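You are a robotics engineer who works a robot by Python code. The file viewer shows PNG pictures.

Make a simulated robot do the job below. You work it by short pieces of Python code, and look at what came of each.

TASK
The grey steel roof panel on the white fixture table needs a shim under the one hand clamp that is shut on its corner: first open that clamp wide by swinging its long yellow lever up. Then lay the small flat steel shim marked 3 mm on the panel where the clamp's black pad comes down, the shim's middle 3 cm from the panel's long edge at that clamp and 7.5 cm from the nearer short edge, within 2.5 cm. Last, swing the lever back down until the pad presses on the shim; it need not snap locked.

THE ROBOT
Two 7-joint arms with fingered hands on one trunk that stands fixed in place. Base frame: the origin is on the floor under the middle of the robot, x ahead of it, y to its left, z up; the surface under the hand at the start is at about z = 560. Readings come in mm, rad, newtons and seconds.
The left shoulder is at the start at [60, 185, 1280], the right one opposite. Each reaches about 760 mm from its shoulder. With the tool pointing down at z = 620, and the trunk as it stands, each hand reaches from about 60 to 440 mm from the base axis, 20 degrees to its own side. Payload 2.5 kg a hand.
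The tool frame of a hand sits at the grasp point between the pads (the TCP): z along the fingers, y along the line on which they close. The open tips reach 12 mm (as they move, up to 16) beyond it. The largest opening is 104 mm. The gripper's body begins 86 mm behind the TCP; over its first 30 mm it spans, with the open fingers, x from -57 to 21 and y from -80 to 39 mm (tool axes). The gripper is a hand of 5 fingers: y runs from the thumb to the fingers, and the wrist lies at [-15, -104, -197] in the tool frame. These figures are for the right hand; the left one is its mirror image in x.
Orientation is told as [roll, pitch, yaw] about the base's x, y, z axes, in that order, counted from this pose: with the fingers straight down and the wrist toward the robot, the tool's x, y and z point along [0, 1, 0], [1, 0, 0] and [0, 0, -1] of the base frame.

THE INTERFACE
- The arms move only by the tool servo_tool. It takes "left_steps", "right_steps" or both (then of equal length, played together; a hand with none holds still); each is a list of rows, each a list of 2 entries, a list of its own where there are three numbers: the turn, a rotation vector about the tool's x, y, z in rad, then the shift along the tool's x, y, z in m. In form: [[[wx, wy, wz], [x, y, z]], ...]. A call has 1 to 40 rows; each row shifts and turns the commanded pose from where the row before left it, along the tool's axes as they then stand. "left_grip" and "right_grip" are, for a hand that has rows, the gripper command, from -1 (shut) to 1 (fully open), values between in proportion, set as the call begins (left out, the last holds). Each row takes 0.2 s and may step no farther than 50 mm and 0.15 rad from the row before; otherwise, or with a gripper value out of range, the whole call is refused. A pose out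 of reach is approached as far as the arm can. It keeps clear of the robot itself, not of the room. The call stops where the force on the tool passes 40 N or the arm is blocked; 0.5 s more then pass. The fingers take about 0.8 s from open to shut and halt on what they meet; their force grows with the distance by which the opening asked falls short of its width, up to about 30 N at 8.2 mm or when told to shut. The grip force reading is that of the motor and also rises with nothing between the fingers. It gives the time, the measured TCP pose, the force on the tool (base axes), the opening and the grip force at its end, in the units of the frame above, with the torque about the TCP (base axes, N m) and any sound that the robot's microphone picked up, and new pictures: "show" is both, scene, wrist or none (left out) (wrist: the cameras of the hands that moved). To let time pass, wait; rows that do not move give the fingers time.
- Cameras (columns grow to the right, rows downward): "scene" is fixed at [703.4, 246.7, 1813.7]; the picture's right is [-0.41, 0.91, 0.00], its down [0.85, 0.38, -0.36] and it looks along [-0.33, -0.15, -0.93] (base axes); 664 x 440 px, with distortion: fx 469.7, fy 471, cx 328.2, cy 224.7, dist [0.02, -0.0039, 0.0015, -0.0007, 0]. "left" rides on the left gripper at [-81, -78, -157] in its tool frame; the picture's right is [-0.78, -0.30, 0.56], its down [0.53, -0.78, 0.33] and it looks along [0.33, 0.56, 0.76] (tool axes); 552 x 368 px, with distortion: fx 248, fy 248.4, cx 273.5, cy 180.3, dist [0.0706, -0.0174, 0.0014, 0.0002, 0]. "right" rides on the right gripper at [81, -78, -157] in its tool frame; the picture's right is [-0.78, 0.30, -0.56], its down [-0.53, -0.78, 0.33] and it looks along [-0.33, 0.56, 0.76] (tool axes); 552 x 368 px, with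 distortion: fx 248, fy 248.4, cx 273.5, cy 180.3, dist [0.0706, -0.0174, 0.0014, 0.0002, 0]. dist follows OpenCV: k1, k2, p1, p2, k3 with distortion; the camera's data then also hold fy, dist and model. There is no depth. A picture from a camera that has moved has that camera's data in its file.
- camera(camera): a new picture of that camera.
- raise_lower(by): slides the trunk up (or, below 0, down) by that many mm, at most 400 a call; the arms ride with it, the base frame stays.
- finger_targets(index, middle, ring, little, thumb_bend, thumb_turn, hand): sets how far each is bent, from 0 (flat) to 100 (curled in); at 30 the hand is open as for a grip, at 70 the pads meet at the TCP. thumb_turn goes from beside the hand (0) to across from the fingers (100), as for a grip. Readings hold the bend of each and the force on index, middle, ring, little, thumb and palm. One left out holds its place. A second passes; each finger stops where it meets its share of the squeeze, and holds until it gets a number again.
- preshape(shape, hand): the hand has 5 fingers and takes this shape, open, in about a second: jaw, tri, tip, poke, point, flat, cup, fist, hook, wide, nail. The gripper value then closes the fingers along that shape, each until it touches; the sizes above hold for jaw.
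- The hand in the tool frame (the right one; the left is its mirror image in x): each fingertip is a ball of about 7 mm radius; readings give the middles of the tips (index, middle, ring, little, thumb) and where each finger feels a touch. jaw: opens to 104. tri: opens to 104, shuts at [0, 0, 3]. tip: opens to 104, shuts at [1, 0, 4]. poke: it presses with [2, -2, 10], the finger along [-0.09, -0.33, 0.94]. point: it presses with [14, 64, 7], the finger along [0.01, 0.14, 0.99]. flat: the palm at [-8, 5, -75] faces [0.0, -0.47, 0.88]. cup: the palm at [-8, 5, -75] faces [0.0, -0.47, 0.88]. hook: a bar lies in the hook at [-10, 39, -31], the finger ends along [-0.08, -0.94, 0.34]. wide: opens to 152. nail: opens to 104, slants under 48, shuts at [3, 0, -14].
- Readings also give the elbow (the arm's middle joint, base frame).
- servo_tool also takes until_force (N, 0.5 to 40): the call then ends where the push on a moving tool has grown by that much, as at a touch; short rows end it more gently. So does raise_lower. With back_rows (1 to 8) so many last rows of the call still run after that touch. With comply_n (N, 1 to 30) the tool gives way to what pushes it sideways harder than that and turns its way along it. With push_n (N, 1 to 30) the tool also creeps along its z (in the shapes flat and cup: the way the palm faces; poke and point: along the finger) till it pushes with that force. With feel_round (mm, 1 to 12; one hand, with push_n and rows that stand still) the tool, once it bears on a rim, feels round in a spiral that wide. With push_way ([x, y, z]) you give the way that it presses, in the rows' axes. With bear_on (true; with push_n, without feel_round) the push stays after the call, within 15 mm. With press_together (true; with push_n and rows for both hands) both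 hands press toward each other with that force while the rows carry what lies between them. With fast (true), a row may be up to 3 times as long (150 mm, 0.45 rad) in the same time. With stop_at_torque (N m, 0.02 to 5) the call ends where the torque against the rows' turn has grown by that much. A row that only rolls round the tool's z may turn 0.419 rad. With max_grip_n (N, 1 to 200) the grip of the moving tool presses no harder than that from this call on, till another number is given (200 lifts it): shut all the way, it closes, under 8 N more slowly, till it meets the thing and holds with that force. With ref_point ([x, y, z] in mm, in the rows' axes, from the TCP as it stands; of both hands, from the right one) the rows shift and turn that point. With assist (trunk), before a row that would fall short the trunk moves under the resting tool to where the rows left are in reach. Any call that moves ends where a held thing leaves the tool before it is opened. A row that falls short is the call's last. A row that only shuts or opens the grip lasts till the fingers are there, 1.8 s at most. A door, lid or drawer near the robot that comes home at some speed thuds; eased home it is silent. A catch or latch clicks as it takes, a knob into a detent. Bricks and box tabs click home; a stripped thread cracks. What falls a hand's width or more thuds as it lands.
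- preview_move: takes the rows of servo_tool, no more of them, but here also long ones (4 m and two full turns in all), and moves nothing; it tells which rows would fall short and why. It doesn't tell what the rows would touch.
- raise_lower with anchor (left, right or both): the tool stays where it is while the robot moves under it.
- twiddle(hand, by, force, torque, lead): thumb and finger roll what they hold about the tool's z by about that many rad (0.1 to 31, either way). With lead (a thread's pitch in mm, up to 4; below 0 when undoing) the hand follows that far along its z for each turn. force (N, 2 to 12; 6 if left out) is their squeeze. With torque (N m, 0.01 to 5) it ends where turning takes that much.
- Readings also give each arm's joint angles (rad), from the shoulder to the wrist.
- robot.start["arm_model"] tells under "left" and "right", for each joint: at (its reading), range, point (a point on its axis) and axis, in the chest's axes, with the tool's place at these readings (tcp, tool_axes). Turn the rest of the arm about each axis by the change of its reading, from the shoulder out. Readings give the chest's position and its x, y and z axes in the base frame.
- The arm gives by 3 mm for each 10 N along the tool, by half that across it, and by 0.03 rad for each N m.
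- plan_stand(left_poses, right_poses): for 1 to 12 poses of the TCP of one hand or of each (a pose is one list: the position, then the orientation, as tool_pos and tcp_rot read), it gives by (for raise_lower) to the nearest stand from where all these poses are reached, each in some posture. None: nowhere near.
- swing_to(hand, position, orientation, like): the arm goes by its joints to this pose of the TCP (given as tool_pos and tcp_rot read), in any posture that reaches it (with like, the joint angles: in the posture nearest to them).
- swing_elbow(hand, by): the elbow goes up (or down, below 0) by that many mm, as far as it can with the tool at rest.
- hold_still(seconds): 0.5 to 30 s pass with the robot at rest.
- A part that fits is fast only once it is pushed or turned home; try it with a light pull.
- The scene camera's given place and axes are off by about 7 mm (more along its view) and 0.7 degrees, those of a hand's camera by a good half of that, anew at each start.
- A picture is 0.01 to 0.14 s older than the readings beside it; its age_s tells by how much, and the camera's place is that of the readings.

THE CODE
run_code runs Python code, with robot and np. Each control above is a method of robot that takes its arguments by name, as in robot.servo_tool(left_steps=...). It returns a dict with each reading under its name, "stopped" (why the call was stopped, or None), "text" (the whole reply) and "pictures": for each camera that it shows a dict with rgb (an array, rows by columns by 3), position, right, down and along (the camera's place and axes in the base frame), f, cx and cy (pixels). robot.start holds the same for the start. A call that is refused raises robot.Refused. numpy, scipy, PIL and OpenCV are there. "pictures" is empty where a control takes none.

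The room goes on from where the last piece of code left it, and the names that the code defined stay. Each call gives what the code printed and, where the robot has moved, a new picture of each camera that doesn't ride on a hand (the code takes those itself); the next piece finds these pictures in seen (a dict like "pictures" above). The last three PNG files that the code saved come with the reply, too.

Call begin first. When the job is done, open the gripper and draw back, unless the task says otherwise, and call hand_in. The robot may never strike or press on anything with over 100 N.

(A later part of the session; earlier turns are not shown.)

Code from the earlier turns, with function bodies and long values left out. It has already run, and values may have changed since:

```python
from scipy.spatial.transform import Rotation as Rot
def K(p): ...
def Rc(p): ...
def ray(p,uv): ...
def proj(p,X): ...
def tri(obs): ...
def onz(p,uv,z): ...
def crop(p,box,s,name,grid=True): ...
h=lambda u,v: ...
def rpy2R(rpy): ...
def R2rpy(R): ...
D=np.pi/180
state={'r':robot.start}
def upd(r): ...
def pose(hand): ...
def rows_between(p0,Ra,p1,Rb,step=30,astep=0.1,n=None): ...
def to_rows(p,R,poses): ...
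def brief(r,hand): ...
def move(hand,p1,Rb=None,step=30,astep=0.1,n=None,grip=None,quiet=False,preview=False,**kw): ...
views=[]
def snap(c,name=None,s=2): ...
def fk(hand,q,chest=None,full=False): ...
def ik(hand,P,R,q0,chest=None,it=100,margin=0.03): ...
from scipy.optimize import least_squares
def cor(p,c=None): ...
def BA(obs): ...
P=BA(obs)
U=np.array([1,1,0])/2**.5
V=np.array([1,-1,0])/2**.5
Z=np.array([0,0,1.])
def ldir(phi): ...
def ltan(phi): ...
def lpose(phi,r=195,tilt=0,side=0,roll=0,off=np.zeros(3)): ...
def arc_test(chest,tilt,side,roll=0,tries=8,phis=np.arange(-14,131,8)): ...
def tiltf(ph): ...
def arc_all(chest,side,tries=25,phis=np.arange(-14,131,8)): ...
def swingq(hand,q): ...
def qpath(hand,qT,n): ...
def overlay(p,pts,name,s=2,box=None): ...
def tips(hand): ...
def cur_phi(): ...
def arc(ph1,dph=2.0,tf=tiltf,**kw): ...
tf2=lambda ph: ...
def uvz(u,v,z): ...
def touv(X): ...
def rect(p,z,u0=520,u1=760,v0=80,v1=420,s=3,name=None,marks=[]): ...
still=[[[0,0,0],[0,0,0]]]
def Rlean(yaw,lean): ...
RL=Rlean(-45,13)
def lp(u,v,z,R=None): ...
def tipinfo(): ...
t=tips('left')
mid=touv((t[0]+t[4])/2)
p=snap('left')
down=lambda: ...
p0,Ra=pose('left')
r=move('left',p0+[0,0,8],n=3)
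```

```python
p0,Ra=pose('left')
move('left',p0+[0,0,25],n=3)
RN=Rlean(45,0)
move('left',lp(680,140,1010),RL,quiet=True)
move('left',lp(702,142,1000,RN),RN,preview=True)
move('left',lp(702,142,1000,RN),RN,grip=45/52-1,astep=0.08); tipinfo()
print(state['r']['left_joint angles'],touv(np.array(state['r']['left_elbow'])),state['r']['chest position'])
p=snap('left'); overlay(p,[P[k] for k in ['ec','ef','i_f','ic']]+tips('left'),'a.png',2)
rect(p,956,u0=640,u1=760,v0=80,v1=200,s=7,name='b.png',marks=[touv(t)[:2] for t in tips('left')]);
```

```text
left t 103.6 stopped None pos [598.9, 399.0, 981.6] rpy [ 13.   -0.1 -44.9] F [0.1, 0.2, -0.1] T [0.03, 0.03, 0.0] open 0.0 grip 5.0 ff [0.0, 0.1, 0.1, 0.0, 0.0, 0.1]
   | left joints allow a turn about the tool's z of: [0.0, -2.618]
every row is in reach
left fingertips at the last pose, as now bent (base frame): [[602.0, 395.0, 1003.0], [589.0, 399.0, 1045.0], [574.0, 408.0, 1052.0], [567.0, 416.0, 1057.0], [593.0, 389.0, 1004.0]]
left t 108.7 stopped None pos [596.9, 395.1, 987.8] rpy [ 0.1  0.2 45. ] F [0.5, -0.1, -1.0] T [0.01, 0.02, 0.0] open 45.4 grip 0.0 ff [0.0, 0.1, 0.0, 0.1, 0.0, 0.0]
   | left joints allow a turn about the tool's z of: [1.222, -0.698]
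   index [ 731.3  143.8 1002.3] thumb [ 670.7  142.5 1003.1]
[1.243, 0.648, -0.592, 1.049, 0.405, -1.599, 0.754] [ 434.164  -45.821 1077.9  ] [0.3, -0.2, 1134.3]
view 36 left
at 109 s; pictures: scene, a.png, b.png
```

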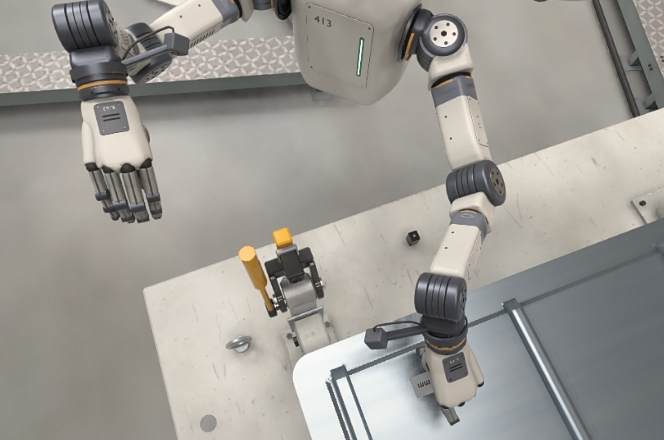

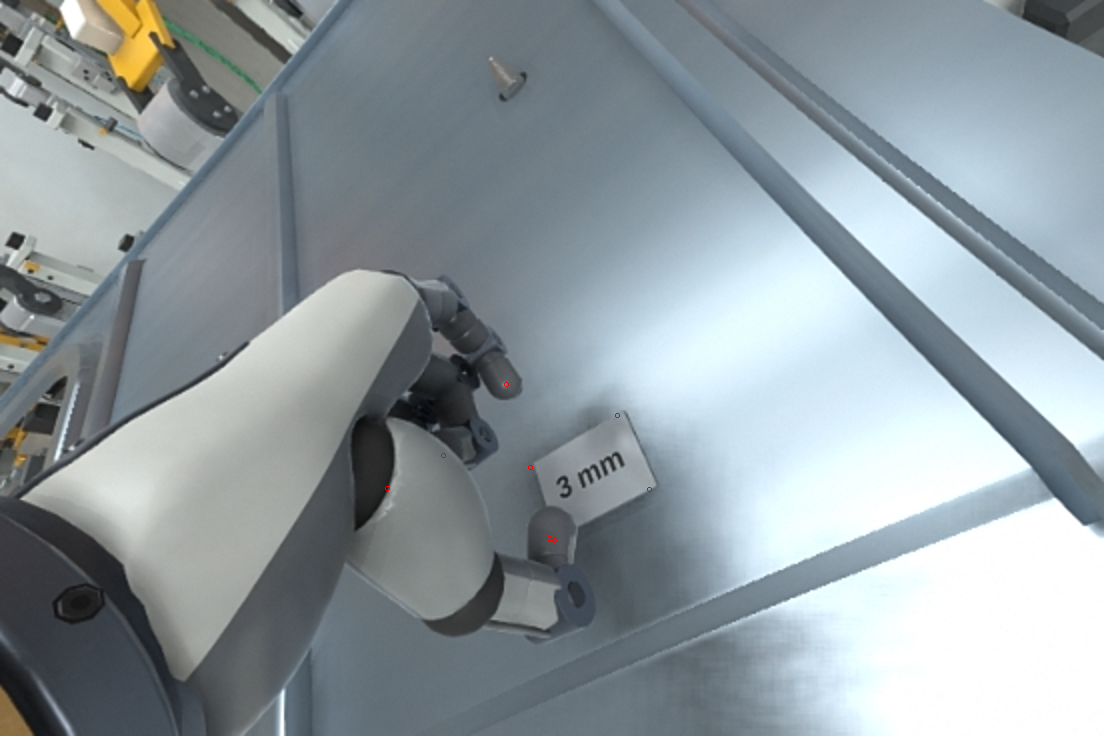

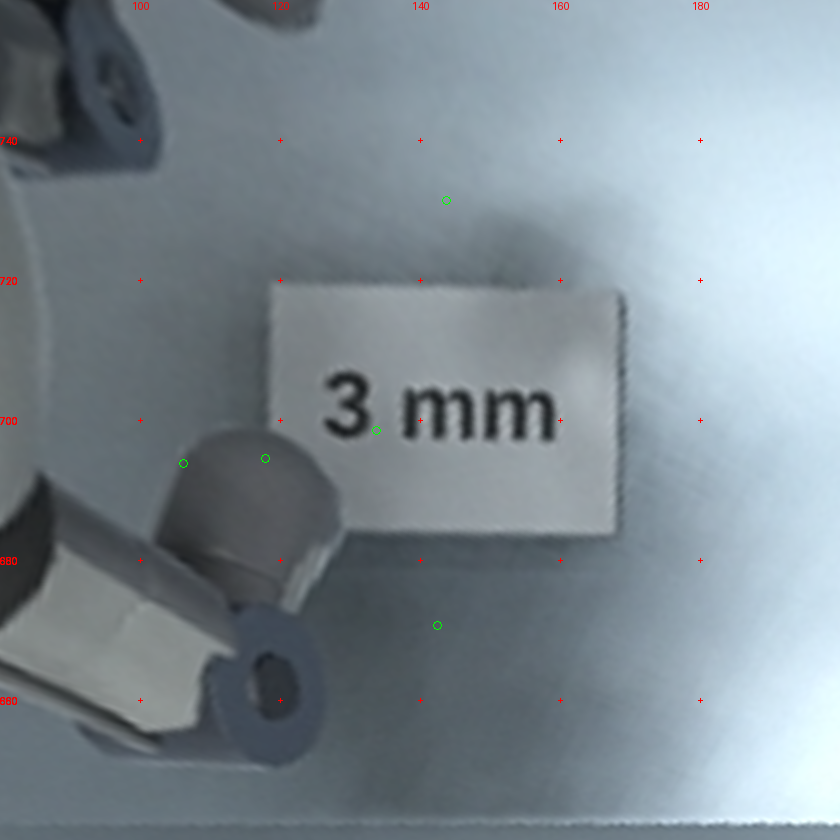

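```python
def tipmid():
    t=tips('left'); return touv((t[0]+t[4])/2)
def goto_mid(u,v,z,R=None,**kw):
    p0,Ra=pose('left'); r=move('left',p0+uvz(u,v,z)-uvz(*tipmid()),R,**kw); tipinfo(); return r
RN=Rlean(44.3,0)
goto_mid(701.7,143.3,969,RN,step=6,until_force=3)
r=upd(robot.servo_tool(left_steps=still*14,push_n=3)); brief(r,'left'); tipinfo(); print(r.get('left_touch'))
crop(snap('left'),(180,130,380,330),5,'a.png')
```

```text
left t 110.4 stopped None pos [597.7, 395.7, 955.2] rpy [ 0.2  0.  44.5] F [0.6, 0.2, 0.7] T [0.01, -0.01, 0.01] open 45.4 grip 0.0 ff [0.0, 0.1, 0.0, 0.0, 0.0, 0.1]
   | left joints allow a turn about the tool's z of: [1.222, -0.698]
   index [732.2 144.3 969.8] thumb [671.6 142.4 970.4]
left t 113.3 stopped None pos [595.7, 396.1, 948.7] rpy [ 0.1 -0.3 44.4] F [0.8, 0.5, 2.6] T [0.0, -0.01, 0.0] open 44.5 grip 0.1 ff [1.1, 0.0, 0.0, 0.0, 1.6, 0.1]
   | left joints allow a turn about the tool's z of: [1.222, -0.698]
   index [729.7 142.4 962.4] thumb [671.2 141.7 963.4]
[[-4.6, 26.1, -6.5], None, None, None, [2.3, -25.1, -7.2]]
view 37 left
at 113 s; pictures: scene, a.png
```

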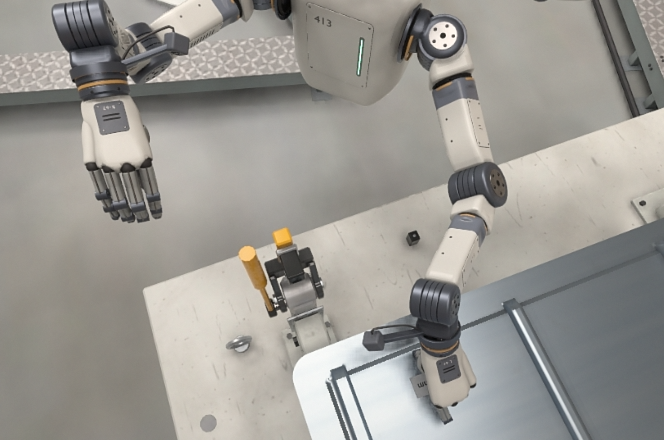

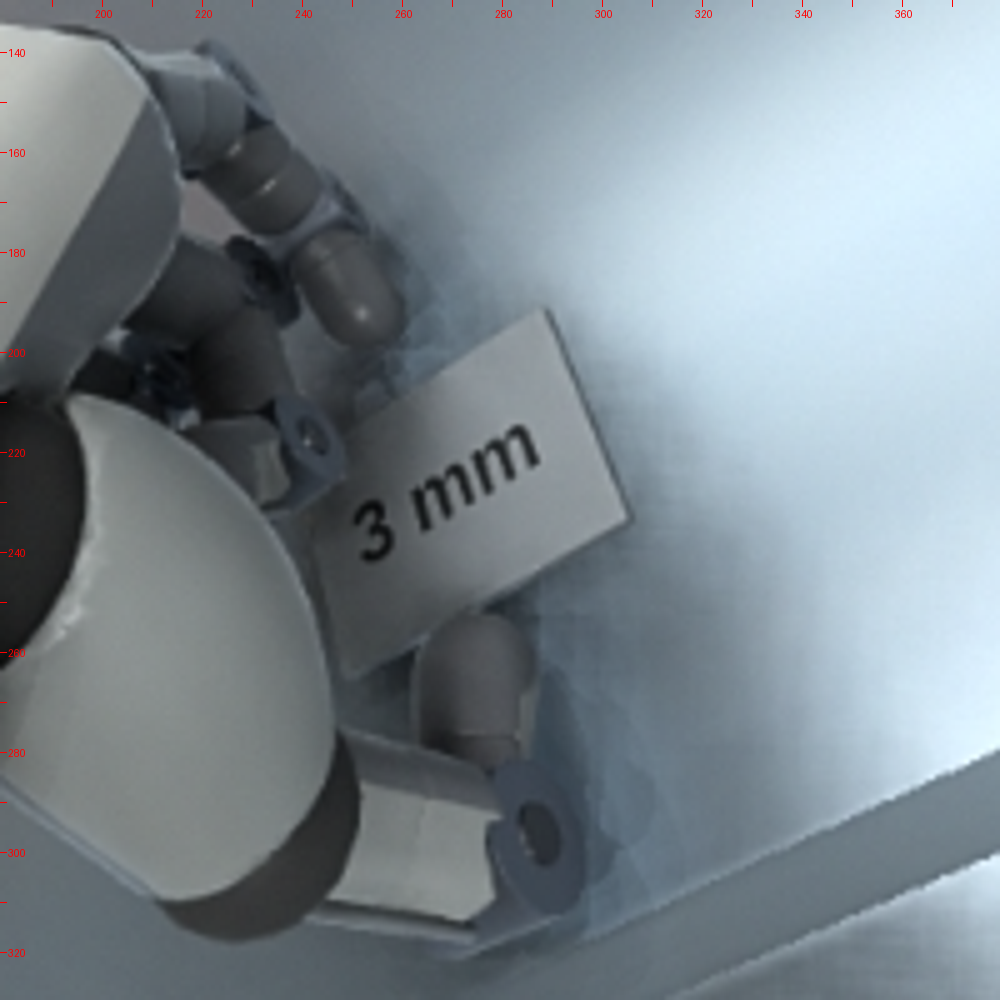

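```python
r=upd(robot.servo_tool(left_steps=still*8,left_grip=-1,max_grip_n=5,push_n=3)); brief(r,'left'); tipinfo(); print(r.get('left_touch'))
crop(snap('left'),(180,130,380,330),5,'a.png')
p0,Ra=pose('left')
r=move('left',p0+[0,0,8],n=2); tipinfo(); print(r.get('left_touch'))
r=upd(robot.hold_still(seconds=1)); brief(r,'left'); print(r.get('left_touch'))
crop(snap('left'),(180,130,380,330),5,'b.png')
```

```text
left t 115.2 stopped None pos [595.9, 396.0, 948.7] rpy [ 0.1 -0.1 44.4] F [-0.9, -0.4, 1.9] T [-0.01, 0.01, 0.0] open 29.5 grip 5.2 ff [6.7, 0.1, 0.0, 0.0, 6.5, 0.0]
   | left joints allow a turn about the tool's z of: [1.222, -0.698]
   index [722.6 143.8 962.7] thumb [677.  142.9 963.4]
[[-0.7, 17.1, -7.9], None, None, None, [1.9, -17.8, -7.2]]
view 38 left
left t 115.9 stopped None pos [596.1, 395.1, 956.7] rpy [ 0.2 -0.1 44.4] F [-0.2, 0.0, -1.0] T [-0.01, -0.02, 0.0] open 29.2 grip 5.0 ff [4.5, 0.0, 0.0, 0.1, 4.4, 0.0]
   | left joints allow a turn about the tool's z of: [1.222, -0.698]
   index [722.1 144.6 970.7] thumb [676.6 143.7 971.4]
[[2.6, 16.6, -8.0], None, None, None, [2.1, -18.0, -7.1]]
left t 116.9 stopped None pos [596.2, 395.0, 956.9] rpy [ 0.2 -0.1 44.4] F [-0.3, -0.1, -1.6] T [0.0, -0.01, -0.01] open 29.2 grip 5.1 ff [4.5, 0.0, 0.0, 0.0, 4.5, 0.0]
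[[2.5, 16.7, -8.6], None, None, None, [2.3, -17.7, -7.1]]
view 39 left
at 117 s; pictures: scene, a.png, b.png
```

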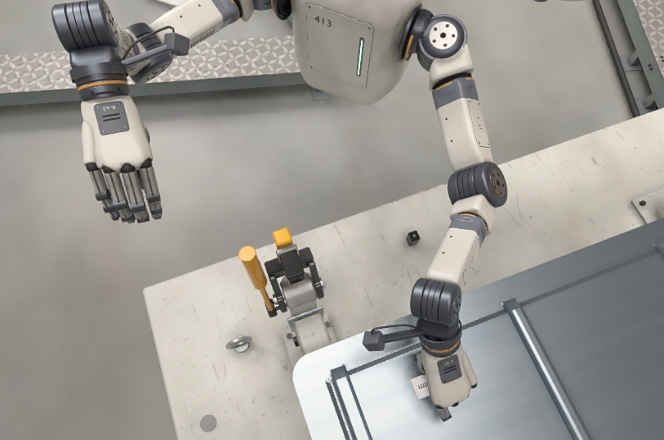

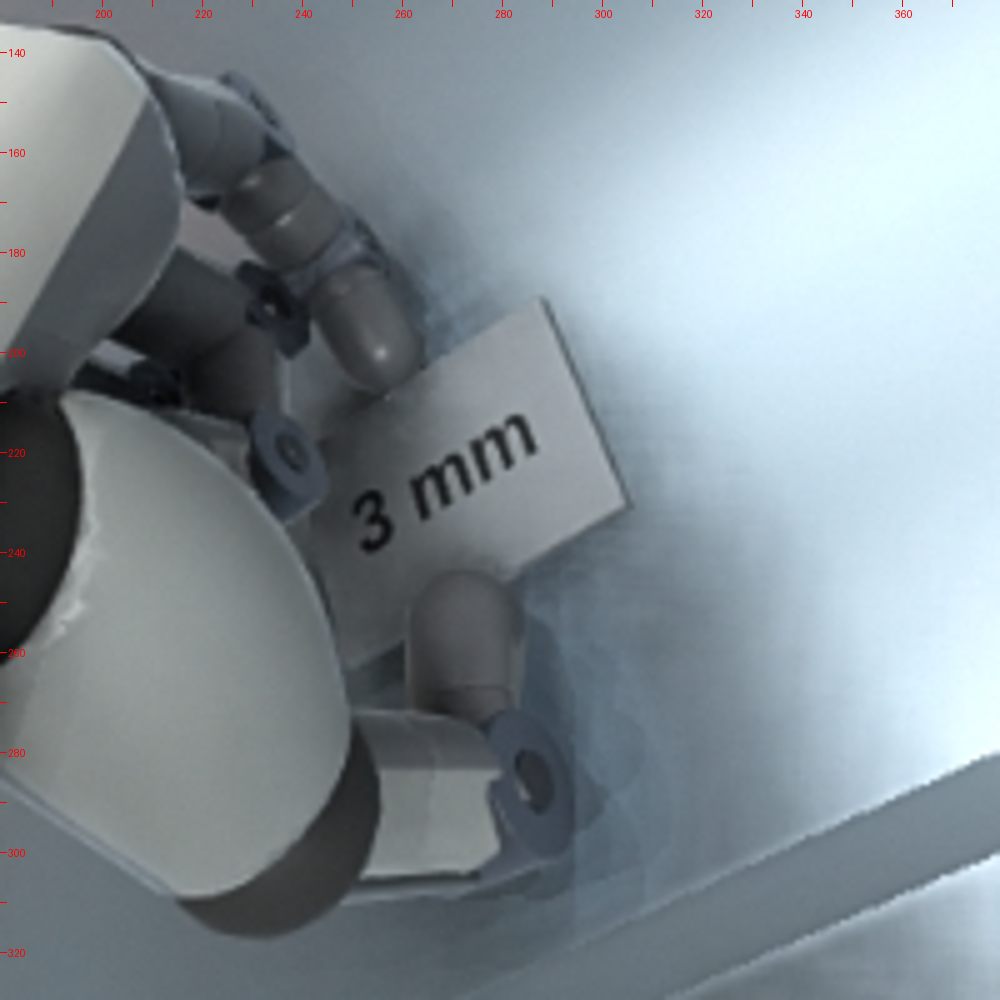

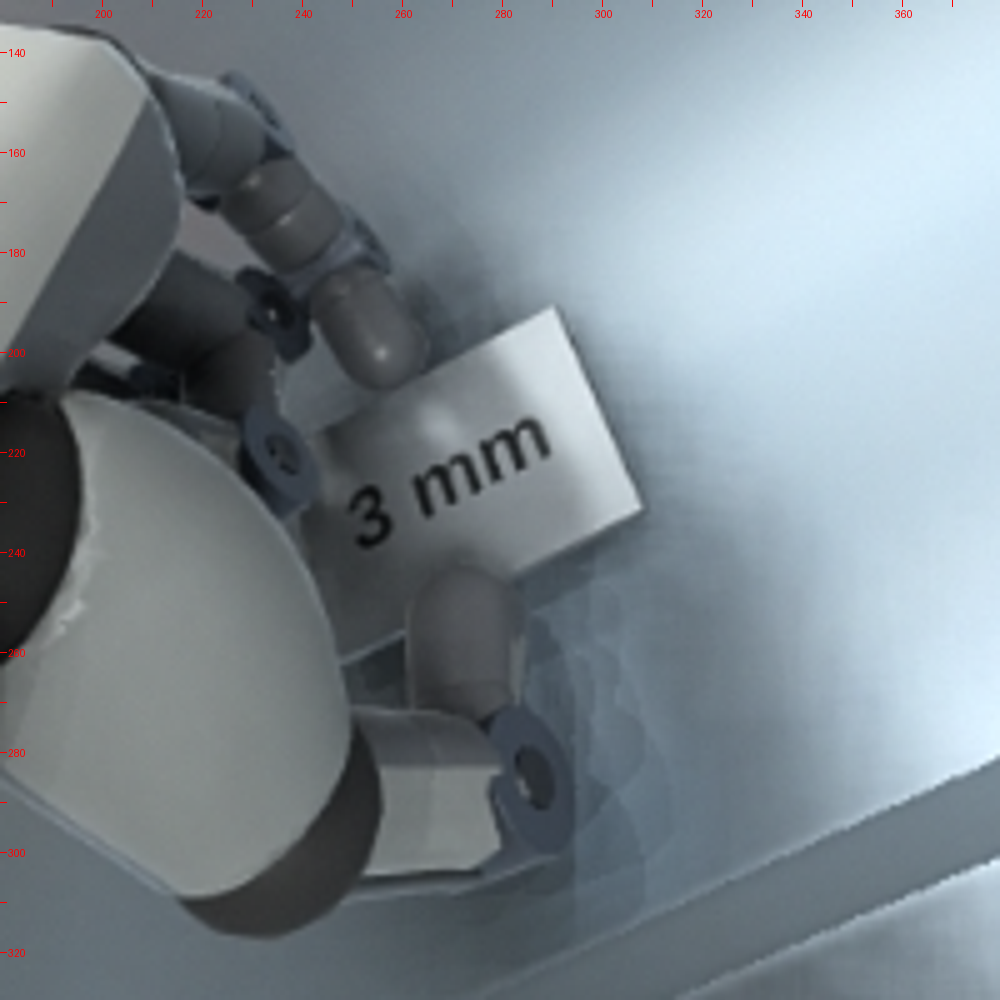

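```python
def shim_fit(p,uvs):
    # uvs: dict name->(px); names: ic,ec,ef,i_f ; returns centre (u,v,z) of top face and rotation
    loc=dict(ic=(17.5,25),ec=(-17.5,25),ef=(-17.5,-25),i_f=(17.5,-25))
    c0=tipmid()+[0,0,-5]
    def f(x):
        R=Rot.from_rotvec(U*x[3]+V*x[4]+Z*x[5]).as_matrix()
        X=[uvz(*x[:3])+R@(U*loc[k][0]+V*loc[k][1]) for k in uvs]
        return np.r_[(proj(cor(p),X)-np.array(list(uvs.values()))).ravel(),(x[2]-c0[2])*0.3,x[4]*10]
    s=least_squares(f,np.r_[c0,0,0,0]); return s.x[:3],s.x[3:]/D,np.abs(s.fun).max()
c5=lambda x,y:(180+x/5-.5,130+y/5-.5)
print(shim_fit(views[38],dict(ic=c5(543,297),ec=c5(630,505),ef=c5(350,672))))
print(shim_fit(views[39],dict(ic=c5(555,305),ec=c5(645,508),ef=c5(341,668))))
m=tipmid(); goto_mid(m[0],m[1],m[2]+5,n=2)
goto_mid(602.5,160,m[2]+3,Rlean(45,0),step=6)
print(state['r'].get('left_touch'),state['r']['left_joint angles'])
p=snap('left','a.png'); crop(p,(180,130,380,330),5,'b.png')
```

```text
(array([700.376, 145.757, 959.09 ]), array([-2.556, -1.932, -1.219]), np.float64(2.145164567800873))
(array([701.225, 144.634, 961.573]), array([ 6.963, -1.43 , -0.113]), np.float64(1.4002659848007737))
left t 117.6 stopped None pos [597.5, 395.0, 960.0] rpy [ 0.2 -0.1 44.4] F [-0.6, -0.2, 0.0] T [0.0, 0.0, -0.01] open 29.2 grip 5.8 ff [4.6, 0.0, 0.0, 0.0, 4.3, 0.0]
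   | left joints allow a turn about the tool's z of: [1.222, -0.698]
   index [723.1 145.7 974. ] thumb [677.5 144.8 974.7]
left t 121.6 stopped None pos [539.4, 317.0, 960.9] rpy [-0.2 -0.1 44.9] F [-0.8, 0.8, -0.3] T [0.0, -0.04, 0.01] open 29.3 grip 5.2 ff [4.8, 0.1, 0.1, 0.1, 4.7, 0.0]
   | left joints allow a turn about the tool's z of: [2.094, -1.396]
   index [626.8 159.5 974.9] thumb [581.2 159.  975.6]
[[1.9, 16.6, -8.7], None, None, None, [2.5, -18.4, -6.9]] [1.0, 0.712, -0.586, 1.587, 0.438, -1.847, 1.04]
view 40 left
at 122 s; pictures: scene, a.png, b.png
```

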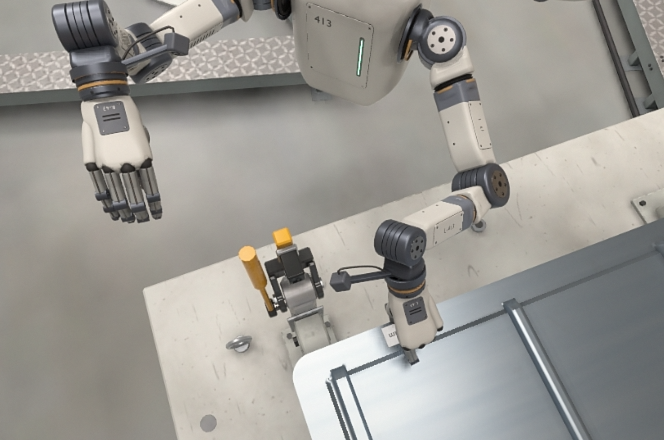

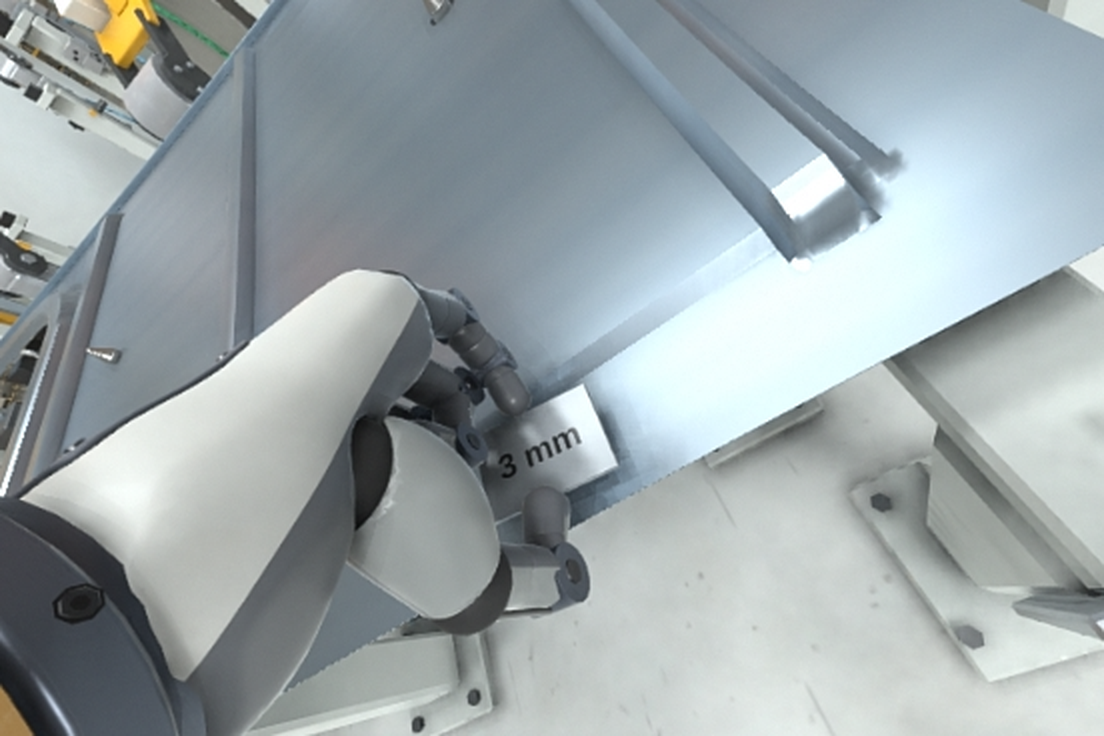

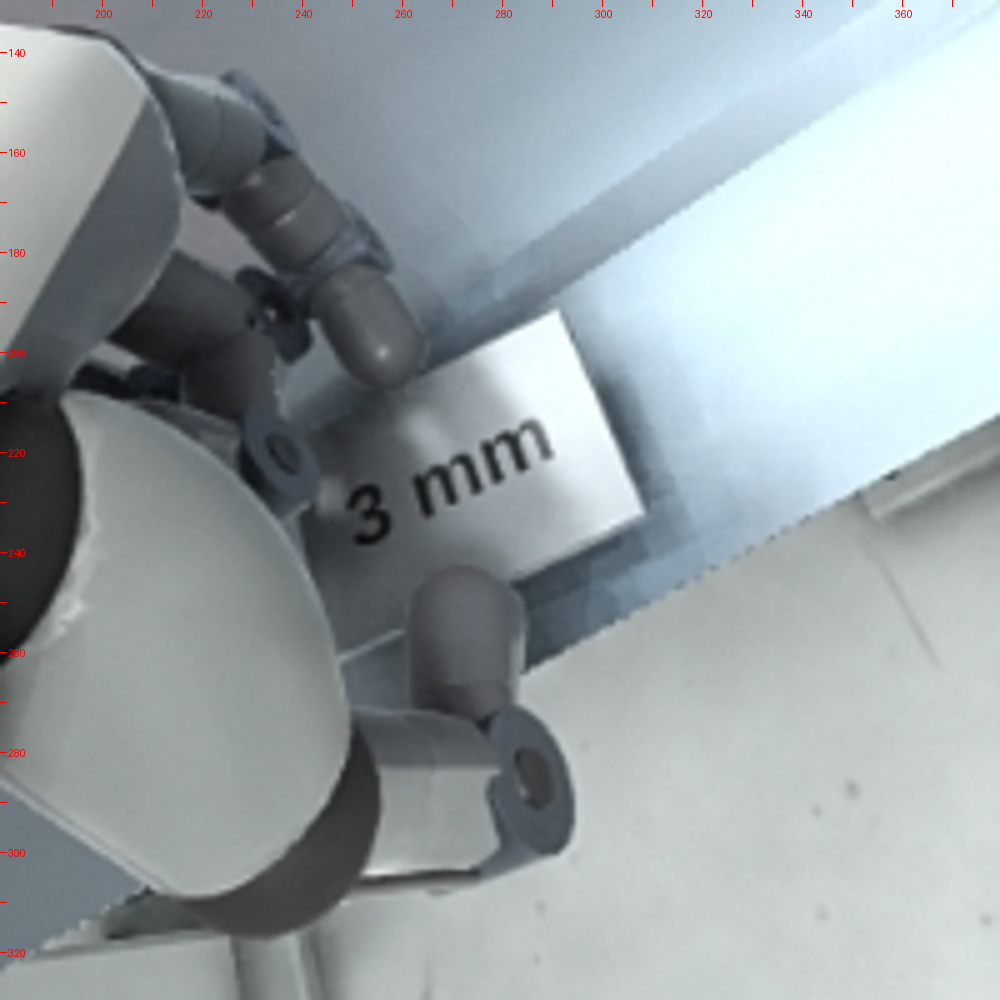

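```python
goto_mid(604,162,966,step=3,until_force=2)
r=upd(robot.servo_tool(left_steps=still*16,push_n=2.5)); brief(r,'left'); tipinfo(); print(r.get('left_touch'),r.get('left_mean force'))
crop(snap('left'),(180,130,380,330),5,'a.png')
```

```text
left t 122.8 stopped None pos [541.1, 315.7, 951.3] rpy [-0.2 -0.1 44.9] F [-1.1, 0.0, 0.3] T [-0.04, 0.01, 0.01] open 29.3 grip 5.6 ff [4.7, 0.1, 0.0, 0.1, 4.8, 0.0]
   | left joints allow a turn about the tool's z of: [2.094, -1.396]
   index [627.1 161.6 965.3] thumb [581.5 161.1 966. ]
left t 126.1 stopped None pos [542.2, 316.1, 945.3] rpy [-0.2 -0.2 44.9] F [-0.6, 0.5, 2.7] T [0.09, -0.05, 0.04] open 29.2 grip 4.9 ff [7.2, 0.0, 0.0, 0.0, 4.2, 0.0]
   | left joints allow a turn about the tool's z of: [2.094, -1.396]
   index [627.9 162.6 959.7] thumb [582.8 161.4 960.6]
[[-0.2, 23.5, -8.5], None, None, None, [1.8, -18.3, -7.0]] [-0.2, 0.08, 1.25]
view 41 left
at 126 s; pictures: scene, a.png
```

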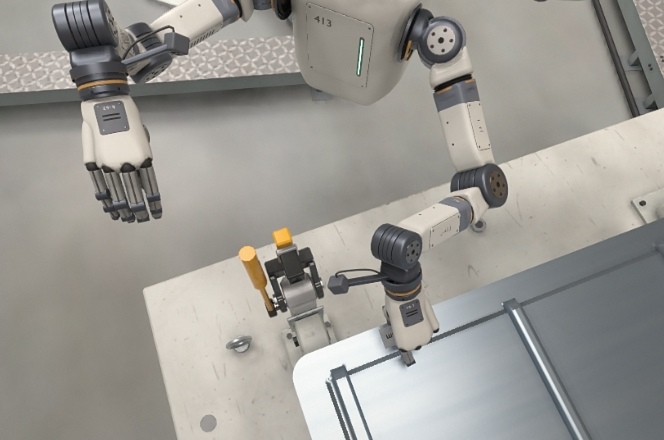

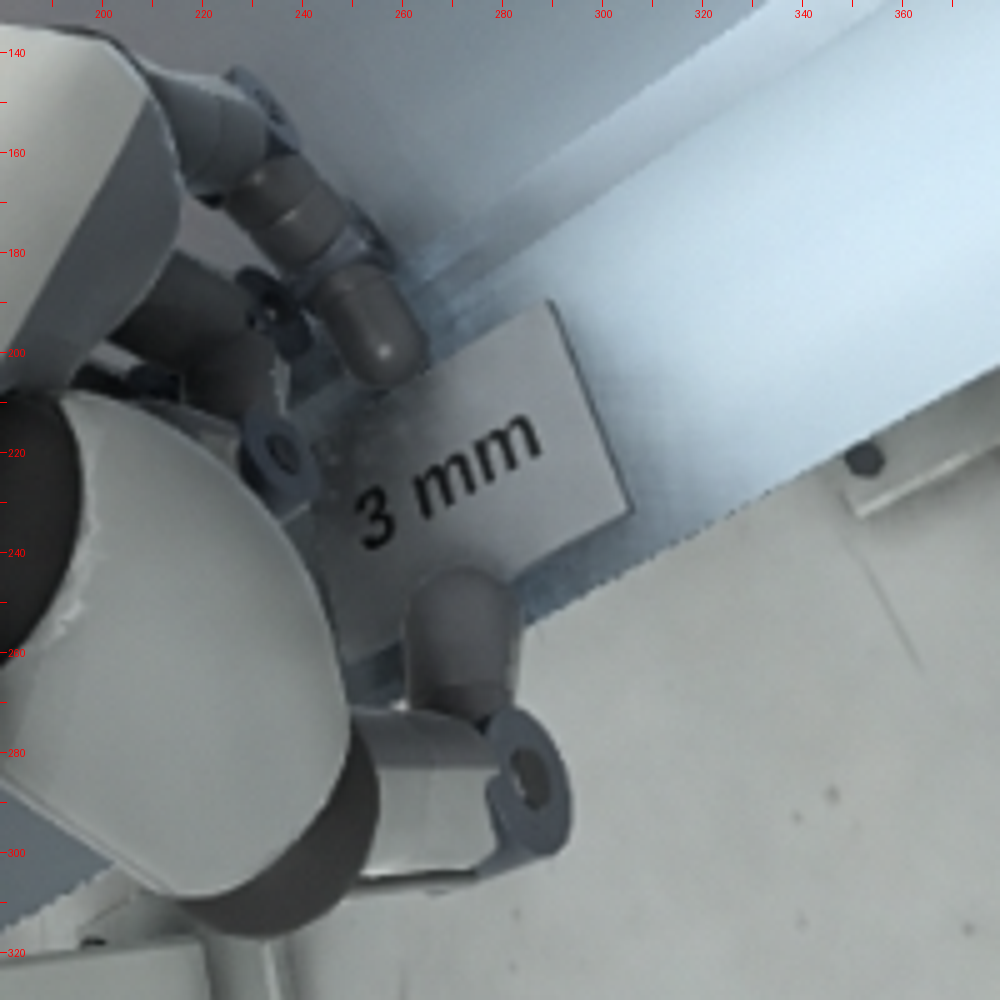

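```python
p0,Ra=pose('left')
move('left',p0-U*3,n=3); tipinfo()
r=upd(robot.servo_tool(left_steps=still*8,push_n=2)); brief(r,'left'); tipinfo(); print(r.get('left_touch'),r.get('left_mean force'))
r=upd(robot.servo_tool(left_steps=still*5,left_grip=39/52-1)); brief(r,'left'); tipinfo(); print(r.get('left_touch'))
crop(snap('left'),(180,130,380,330),5,'a.png')
p0,Ra=pose('left')
move('left',p0+[0,0,30],step=6); tipinfo()
p=snap('left','b.png'); rect(p,952,u0=560,u1=680,v0=110,v1=370,s=4,name='c.png',marks=[touv(t)[:2] for t in tips('left')]);
```

```text
left t 126.8 stopped None pos [538.4, 313.3, 944.8] rpy [-0.1 -0.1 44.7] F [0.8, 0.6, 2.2] T [0.01, -0.01, 0.02] open 29.1 grip 5.0 ff [5.7, 0.0, 0.0, 0.0, 4.2, 0.0]
   | left joints allow a turn about the tool's z of: [2.094, -1.396]
   index [623.3 161.9 959.1] thumb [578.2 160.6 960.2]
left t 128.6 stopped None pos [538.1, 313.2, 944.9] rpy [-0.1  0.1 44.7] F [0.2, 0.0, 1.2] T [0.01, -0.01, 0.0] open 29.1 grip 5.0 ff [5.1, 0.0, 0.0, 0.0, 4.2, 0.0]
   | left joints allow a turn about the tool's z of: [2.094, -1.396]
   index [623.1 161.8 959.2] thumb [578.  160.5 960.3]
[[1.2, 17.0, -7.7], None, None, None, [2.5, -18.1, -7.1]] [0.23, 0.47, 1.63]
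left t 130.4 stopped None pos [538.9, 312.1, 946.4] rpy [-0.1 -0.2 44.7] F [-0.3, -0.4, 2.6] T [0.04, -0.07, 0.0] open 38.8 grip 0.0 ff [2.3, 0.0, 0.1, 0.1, 0.0, 0.0]
   | left joints allow a turn about the tool's z of: [2.094, -1.396]
   index [628.6 162.1 960.1] thumb [573.8 161.6 961.3]
[[-2.0, 35.7, -10.2], None, None, None, None]
view 42 left
left t 131.7 stopped None pos [539.6, 313.5, 974.9] rpy [-0.1  0.1 44.7] F [0.3, 0.9, -0.9] T [0.01, 0.0, 0.05] open 38.1 grip 0.3 ff [0.1, 0.0, 0.0, 0.1, 0.1, 0.0]
   | left joints allow a turn about the tool's z of: [2.094, -1.396]
   index [630.3 161.9 987.8] thumb [575.6 160.2 990.2]
view 43 left
at 132 s; pictures: scene, a.png, b.png, c.png
```

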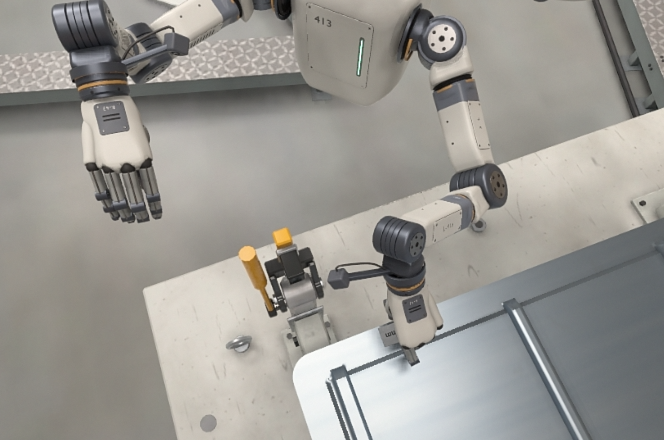

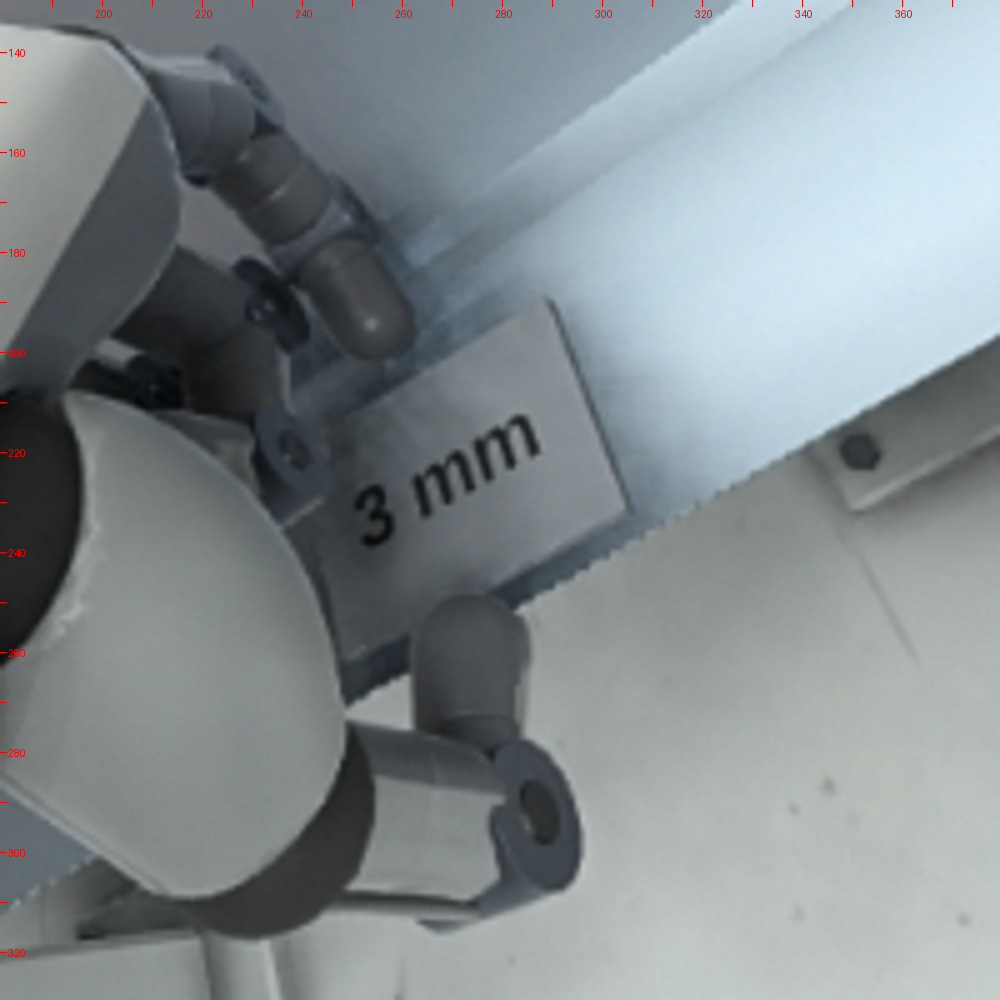

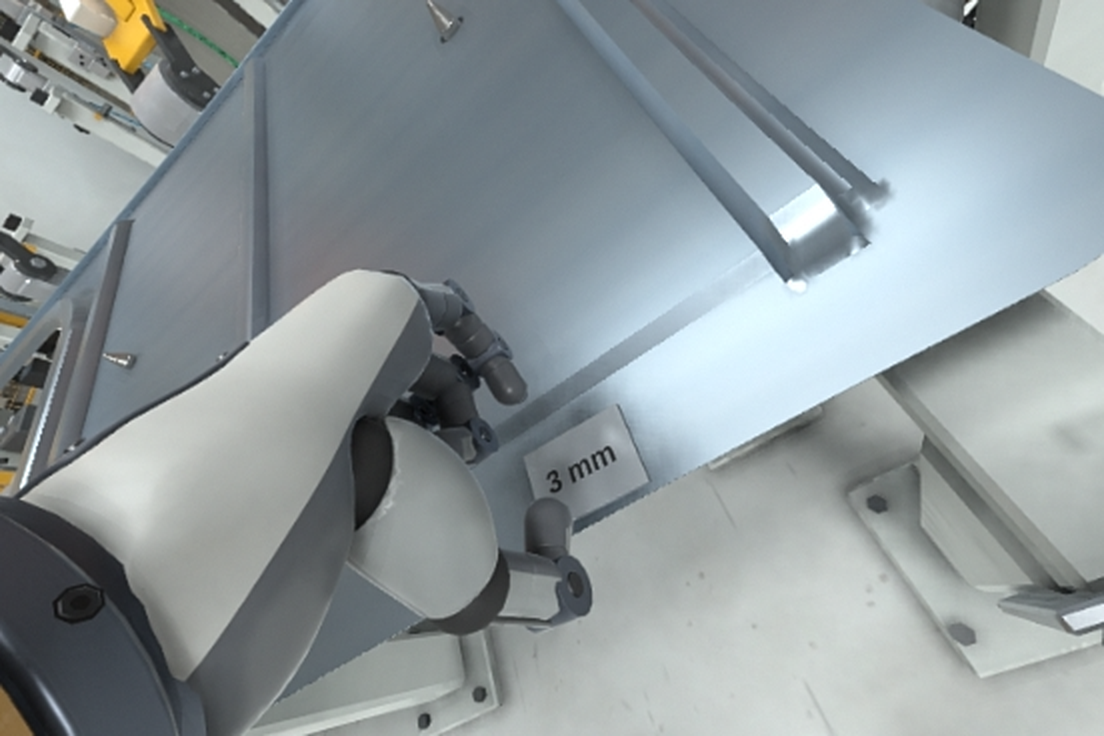

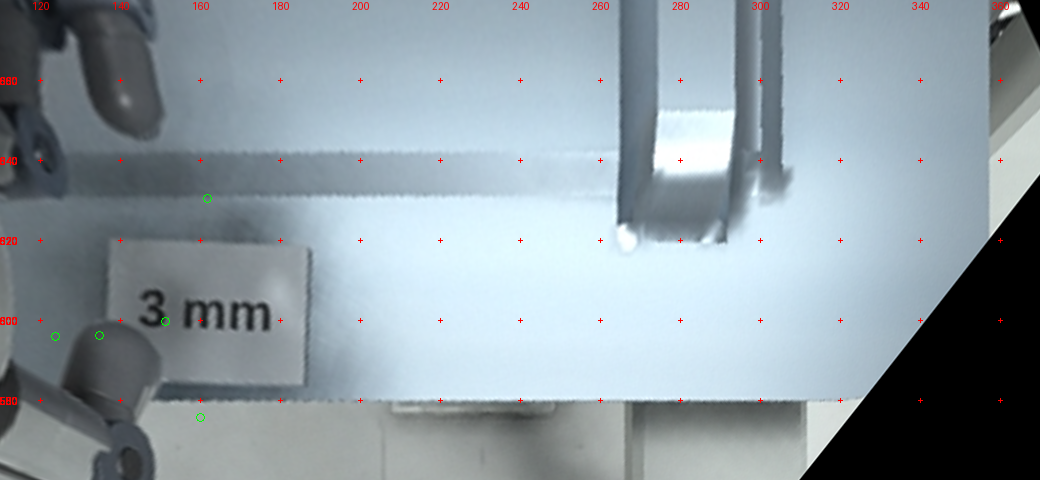

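```python
RM=Rlean(-46.5,0)
move('left',lp(602,158,995,RM),RM,grip=55/52-1,astep=0.08); tipinfo()
goto_mid(602,162,975,RM,step=6,until_force=3)
print(state['r']['left_joint angles'],touv(np.array(state['r']['left_elbow'])))
p=snap('left','b.png'); rect(p,954.5,u0=560,u1=660,v0=110,v1=220,s=8,name='c.png',marks=[touv(t)[:2] for t in tips('left')]);
```

```text
left t 136.3 stopped None pos [537.1, 313.1, 981.9] rpy [  0.3   0.1 -46.4] F [0.5, 0.1, -0.5] T [0.01, 0.0, 0.02] open 55.4 grip 0.1 ff [0.0, 0.0, 0.0, 0.0, 0.1, 0.0]
   | left joints allow a turn about the tool's z of: [0.524, -2.967]
   index [600.5 191.8 990.1] thumb [602.2 122.9 991.6]
left t 137.4 stopped None pos [540.3, 310.6, 966.6] rpy [  0.3   0.1 -46.4] F [-0.9, 0.1, 0.9] T [-0.02, -0.01, 0.02] open 55.4 grip 0.0 ff [0.1, 0.0, 0.0, 0.1, 0.0, 0.0]
   | left joints allow a turn about the tool's z of: [0.524, -2.967]
   index [601.  195.8 974.8] thumb [602.7 127.  976.3]
[1.08, 0.784, -0.422, 1.124, 1.316, -1.583, -0.74] [ 433.598  -88.954 1057.3  ]
view 44 left
at 137 s; pictures: scene, b.png, c.png
```

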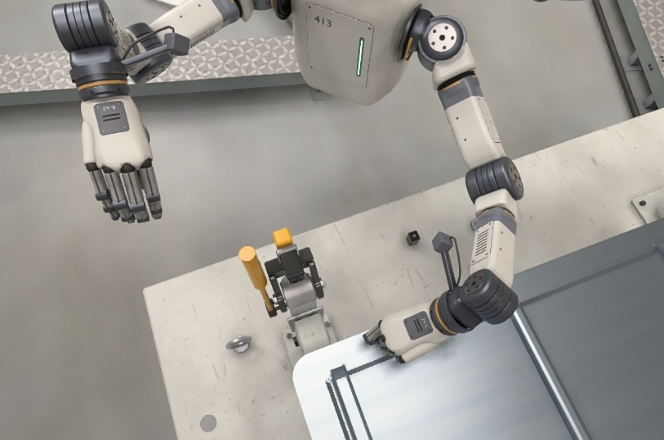

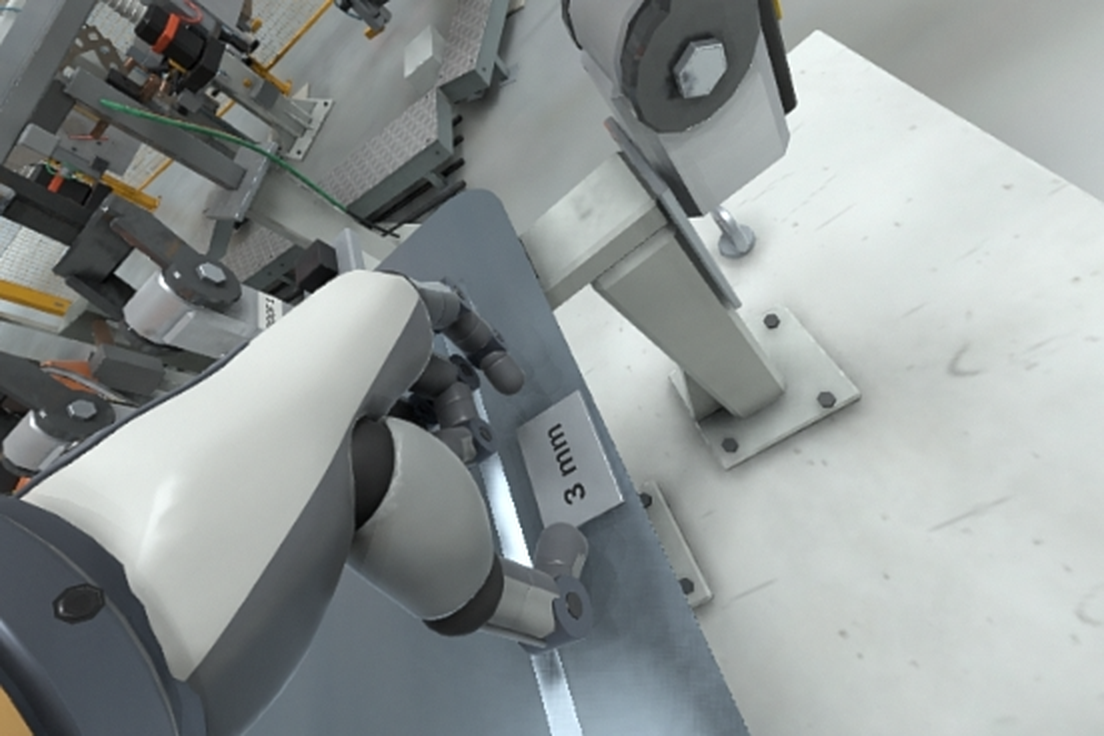

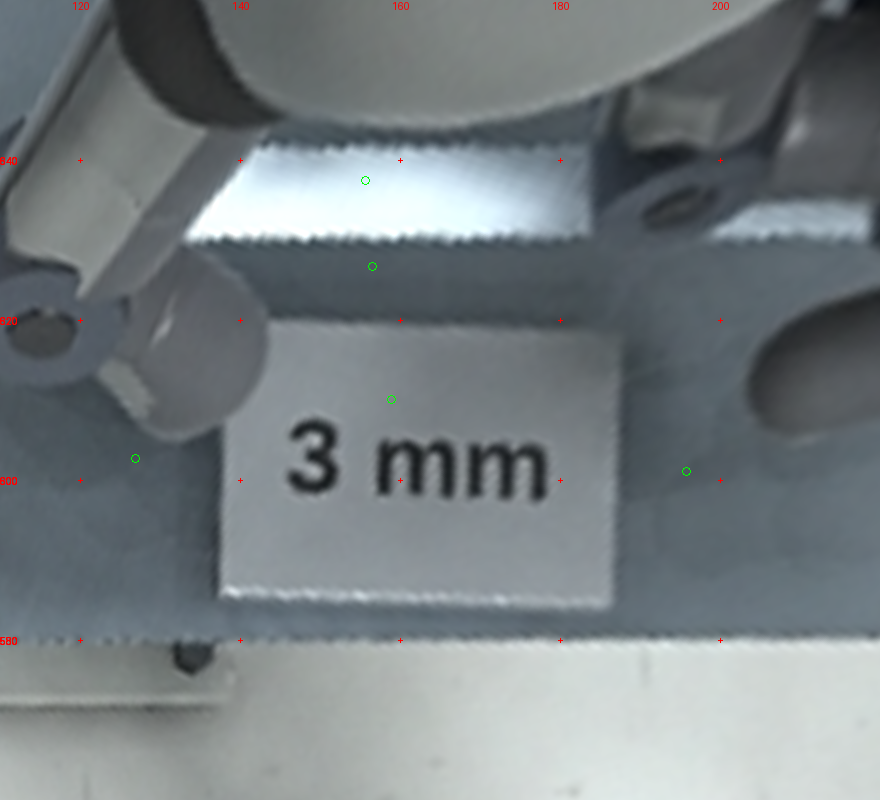

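```python
RM=Rlean(-47,0)
goto_mid(602.3,162.3,963,RM,step=3,until_force=2.5)
r=upd(robot.servo_tool(left_steps=still*10,push_n=3)); brief(r,'left'); tipinfo(); print(r.get('left_touch'))
r=upd(robot.servo_tool(left_steps=still*4,left_grip=51.5/52-1)); brief(r,'left'); tipinfo(); print(r.get('left_touch'))
r=upd(robot.servo_tool(left_steps=still*10,push_n=4)); brief(r,'left'); tipinfo(); print(r.get('left_touch'))
r=upd(robot.servo_tool(left_steps=still*8,left_grip=-1,max_grip_n=5,push_n=4)); brief(r,'left'); tipinfo(); print(r.get('left_touch'))
crop(snap('left'),(180,130,380,330),5,'a.png')
```

```text
left t 138.7 stopped None pos [541.0, 310.0, 953.3] rpy [ -0.3  -0.4 -47. ] F [0.5, 0.1, -0.6] T [0.0, 0.02, 0.01] open 55.4 grip 0.0 ff [0.1, 0.1, 0.0, 0.1, 0.1, 0.1]
   | left joints allow a turn about the tool's z of: [0.524, -2.967]
   index [600.8 196.7 961.8] thumb [603.2 127.8 962.6]
left t 140.9 stopped None pos [540.6, 310.8, 950.5] rpy [ -0.3  -0.3 -46.8] F [-0.4, -0.5, 2.5] T [0.01, 0.0, 0.03] open 55.1 grip 0.1 ff [1.3, 0.1, 0.0, 0.0, 1.9, 0.1]
   | left joints allow a turn about the tool's z of: [0.524, -2.967]
   index [601.  196.3 959.7] thumb [603.4 127.  959.9]
[[-3.0, 32.4, -0.1], None, None, None, [3.1, -31.7, -0.9]]
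left t 142.2 stopped None pos [541.1, 310.9, 948.8] rpy [ -0.5  -0.3 -47. ] F [-0.4, 0.4, 1.3] T [0.03, 0.04, 0.0] open 52.9 grip 5.2 ff [0.6, 0.1, 0.1, 0.0, 0.5, 0.1]
   | left joints allow a turn about the tool's z of: [0.524, -2.967]
   index [600.2 191.6 959.6] thumb [603.4 132.7 960.7]
[[-0.8, 24.7, -5.7], None, None, None, [-0.6, -24.8, -4.3]]
left t 144.7 stopped None pos [540.6, 310.9, 946.2] rpy [ -0.4  -0.4 -46.8] F [-0.3, -0.1, 4.2] T [-0.01, 0.01, 0.04] open 50.9 grip 0.9 ff [1.5, 0.1, 0.1, 0.0, 1.5, 0.0]
   | left joints allow a turn about the tool's z of: [0.524, -2.967]
   index [600.5 193.5 958.7] thumb [603.  131.5 959.6]
[[-3.7, 28.3, -3.7], None, None, None, [2.9, -26.4, -3.9]]
left t 146.5 stopped None pos [541.5, 310.7, 944.0] rpy [ -0.4  -0.5 -46.8] F [0.3, 0.8, 4.3] T [-0.01, 0.03, -0.01] open 44.0 grip 5.3 ff [7.0, 0.0, 0.0, 0.0, 7.6, 0.0]
   | left joints allow a turn about the tool's z of: [0.524, -2.967]
   index [601.  193.2 958.1] thumb [602.6 134.4 958.7]
[[1.3, 26.0, -8.6], None, None, None, [1.2, -24.0, -7.8]]
view 45 left
at 147 s; pictures: scene, a.png
```

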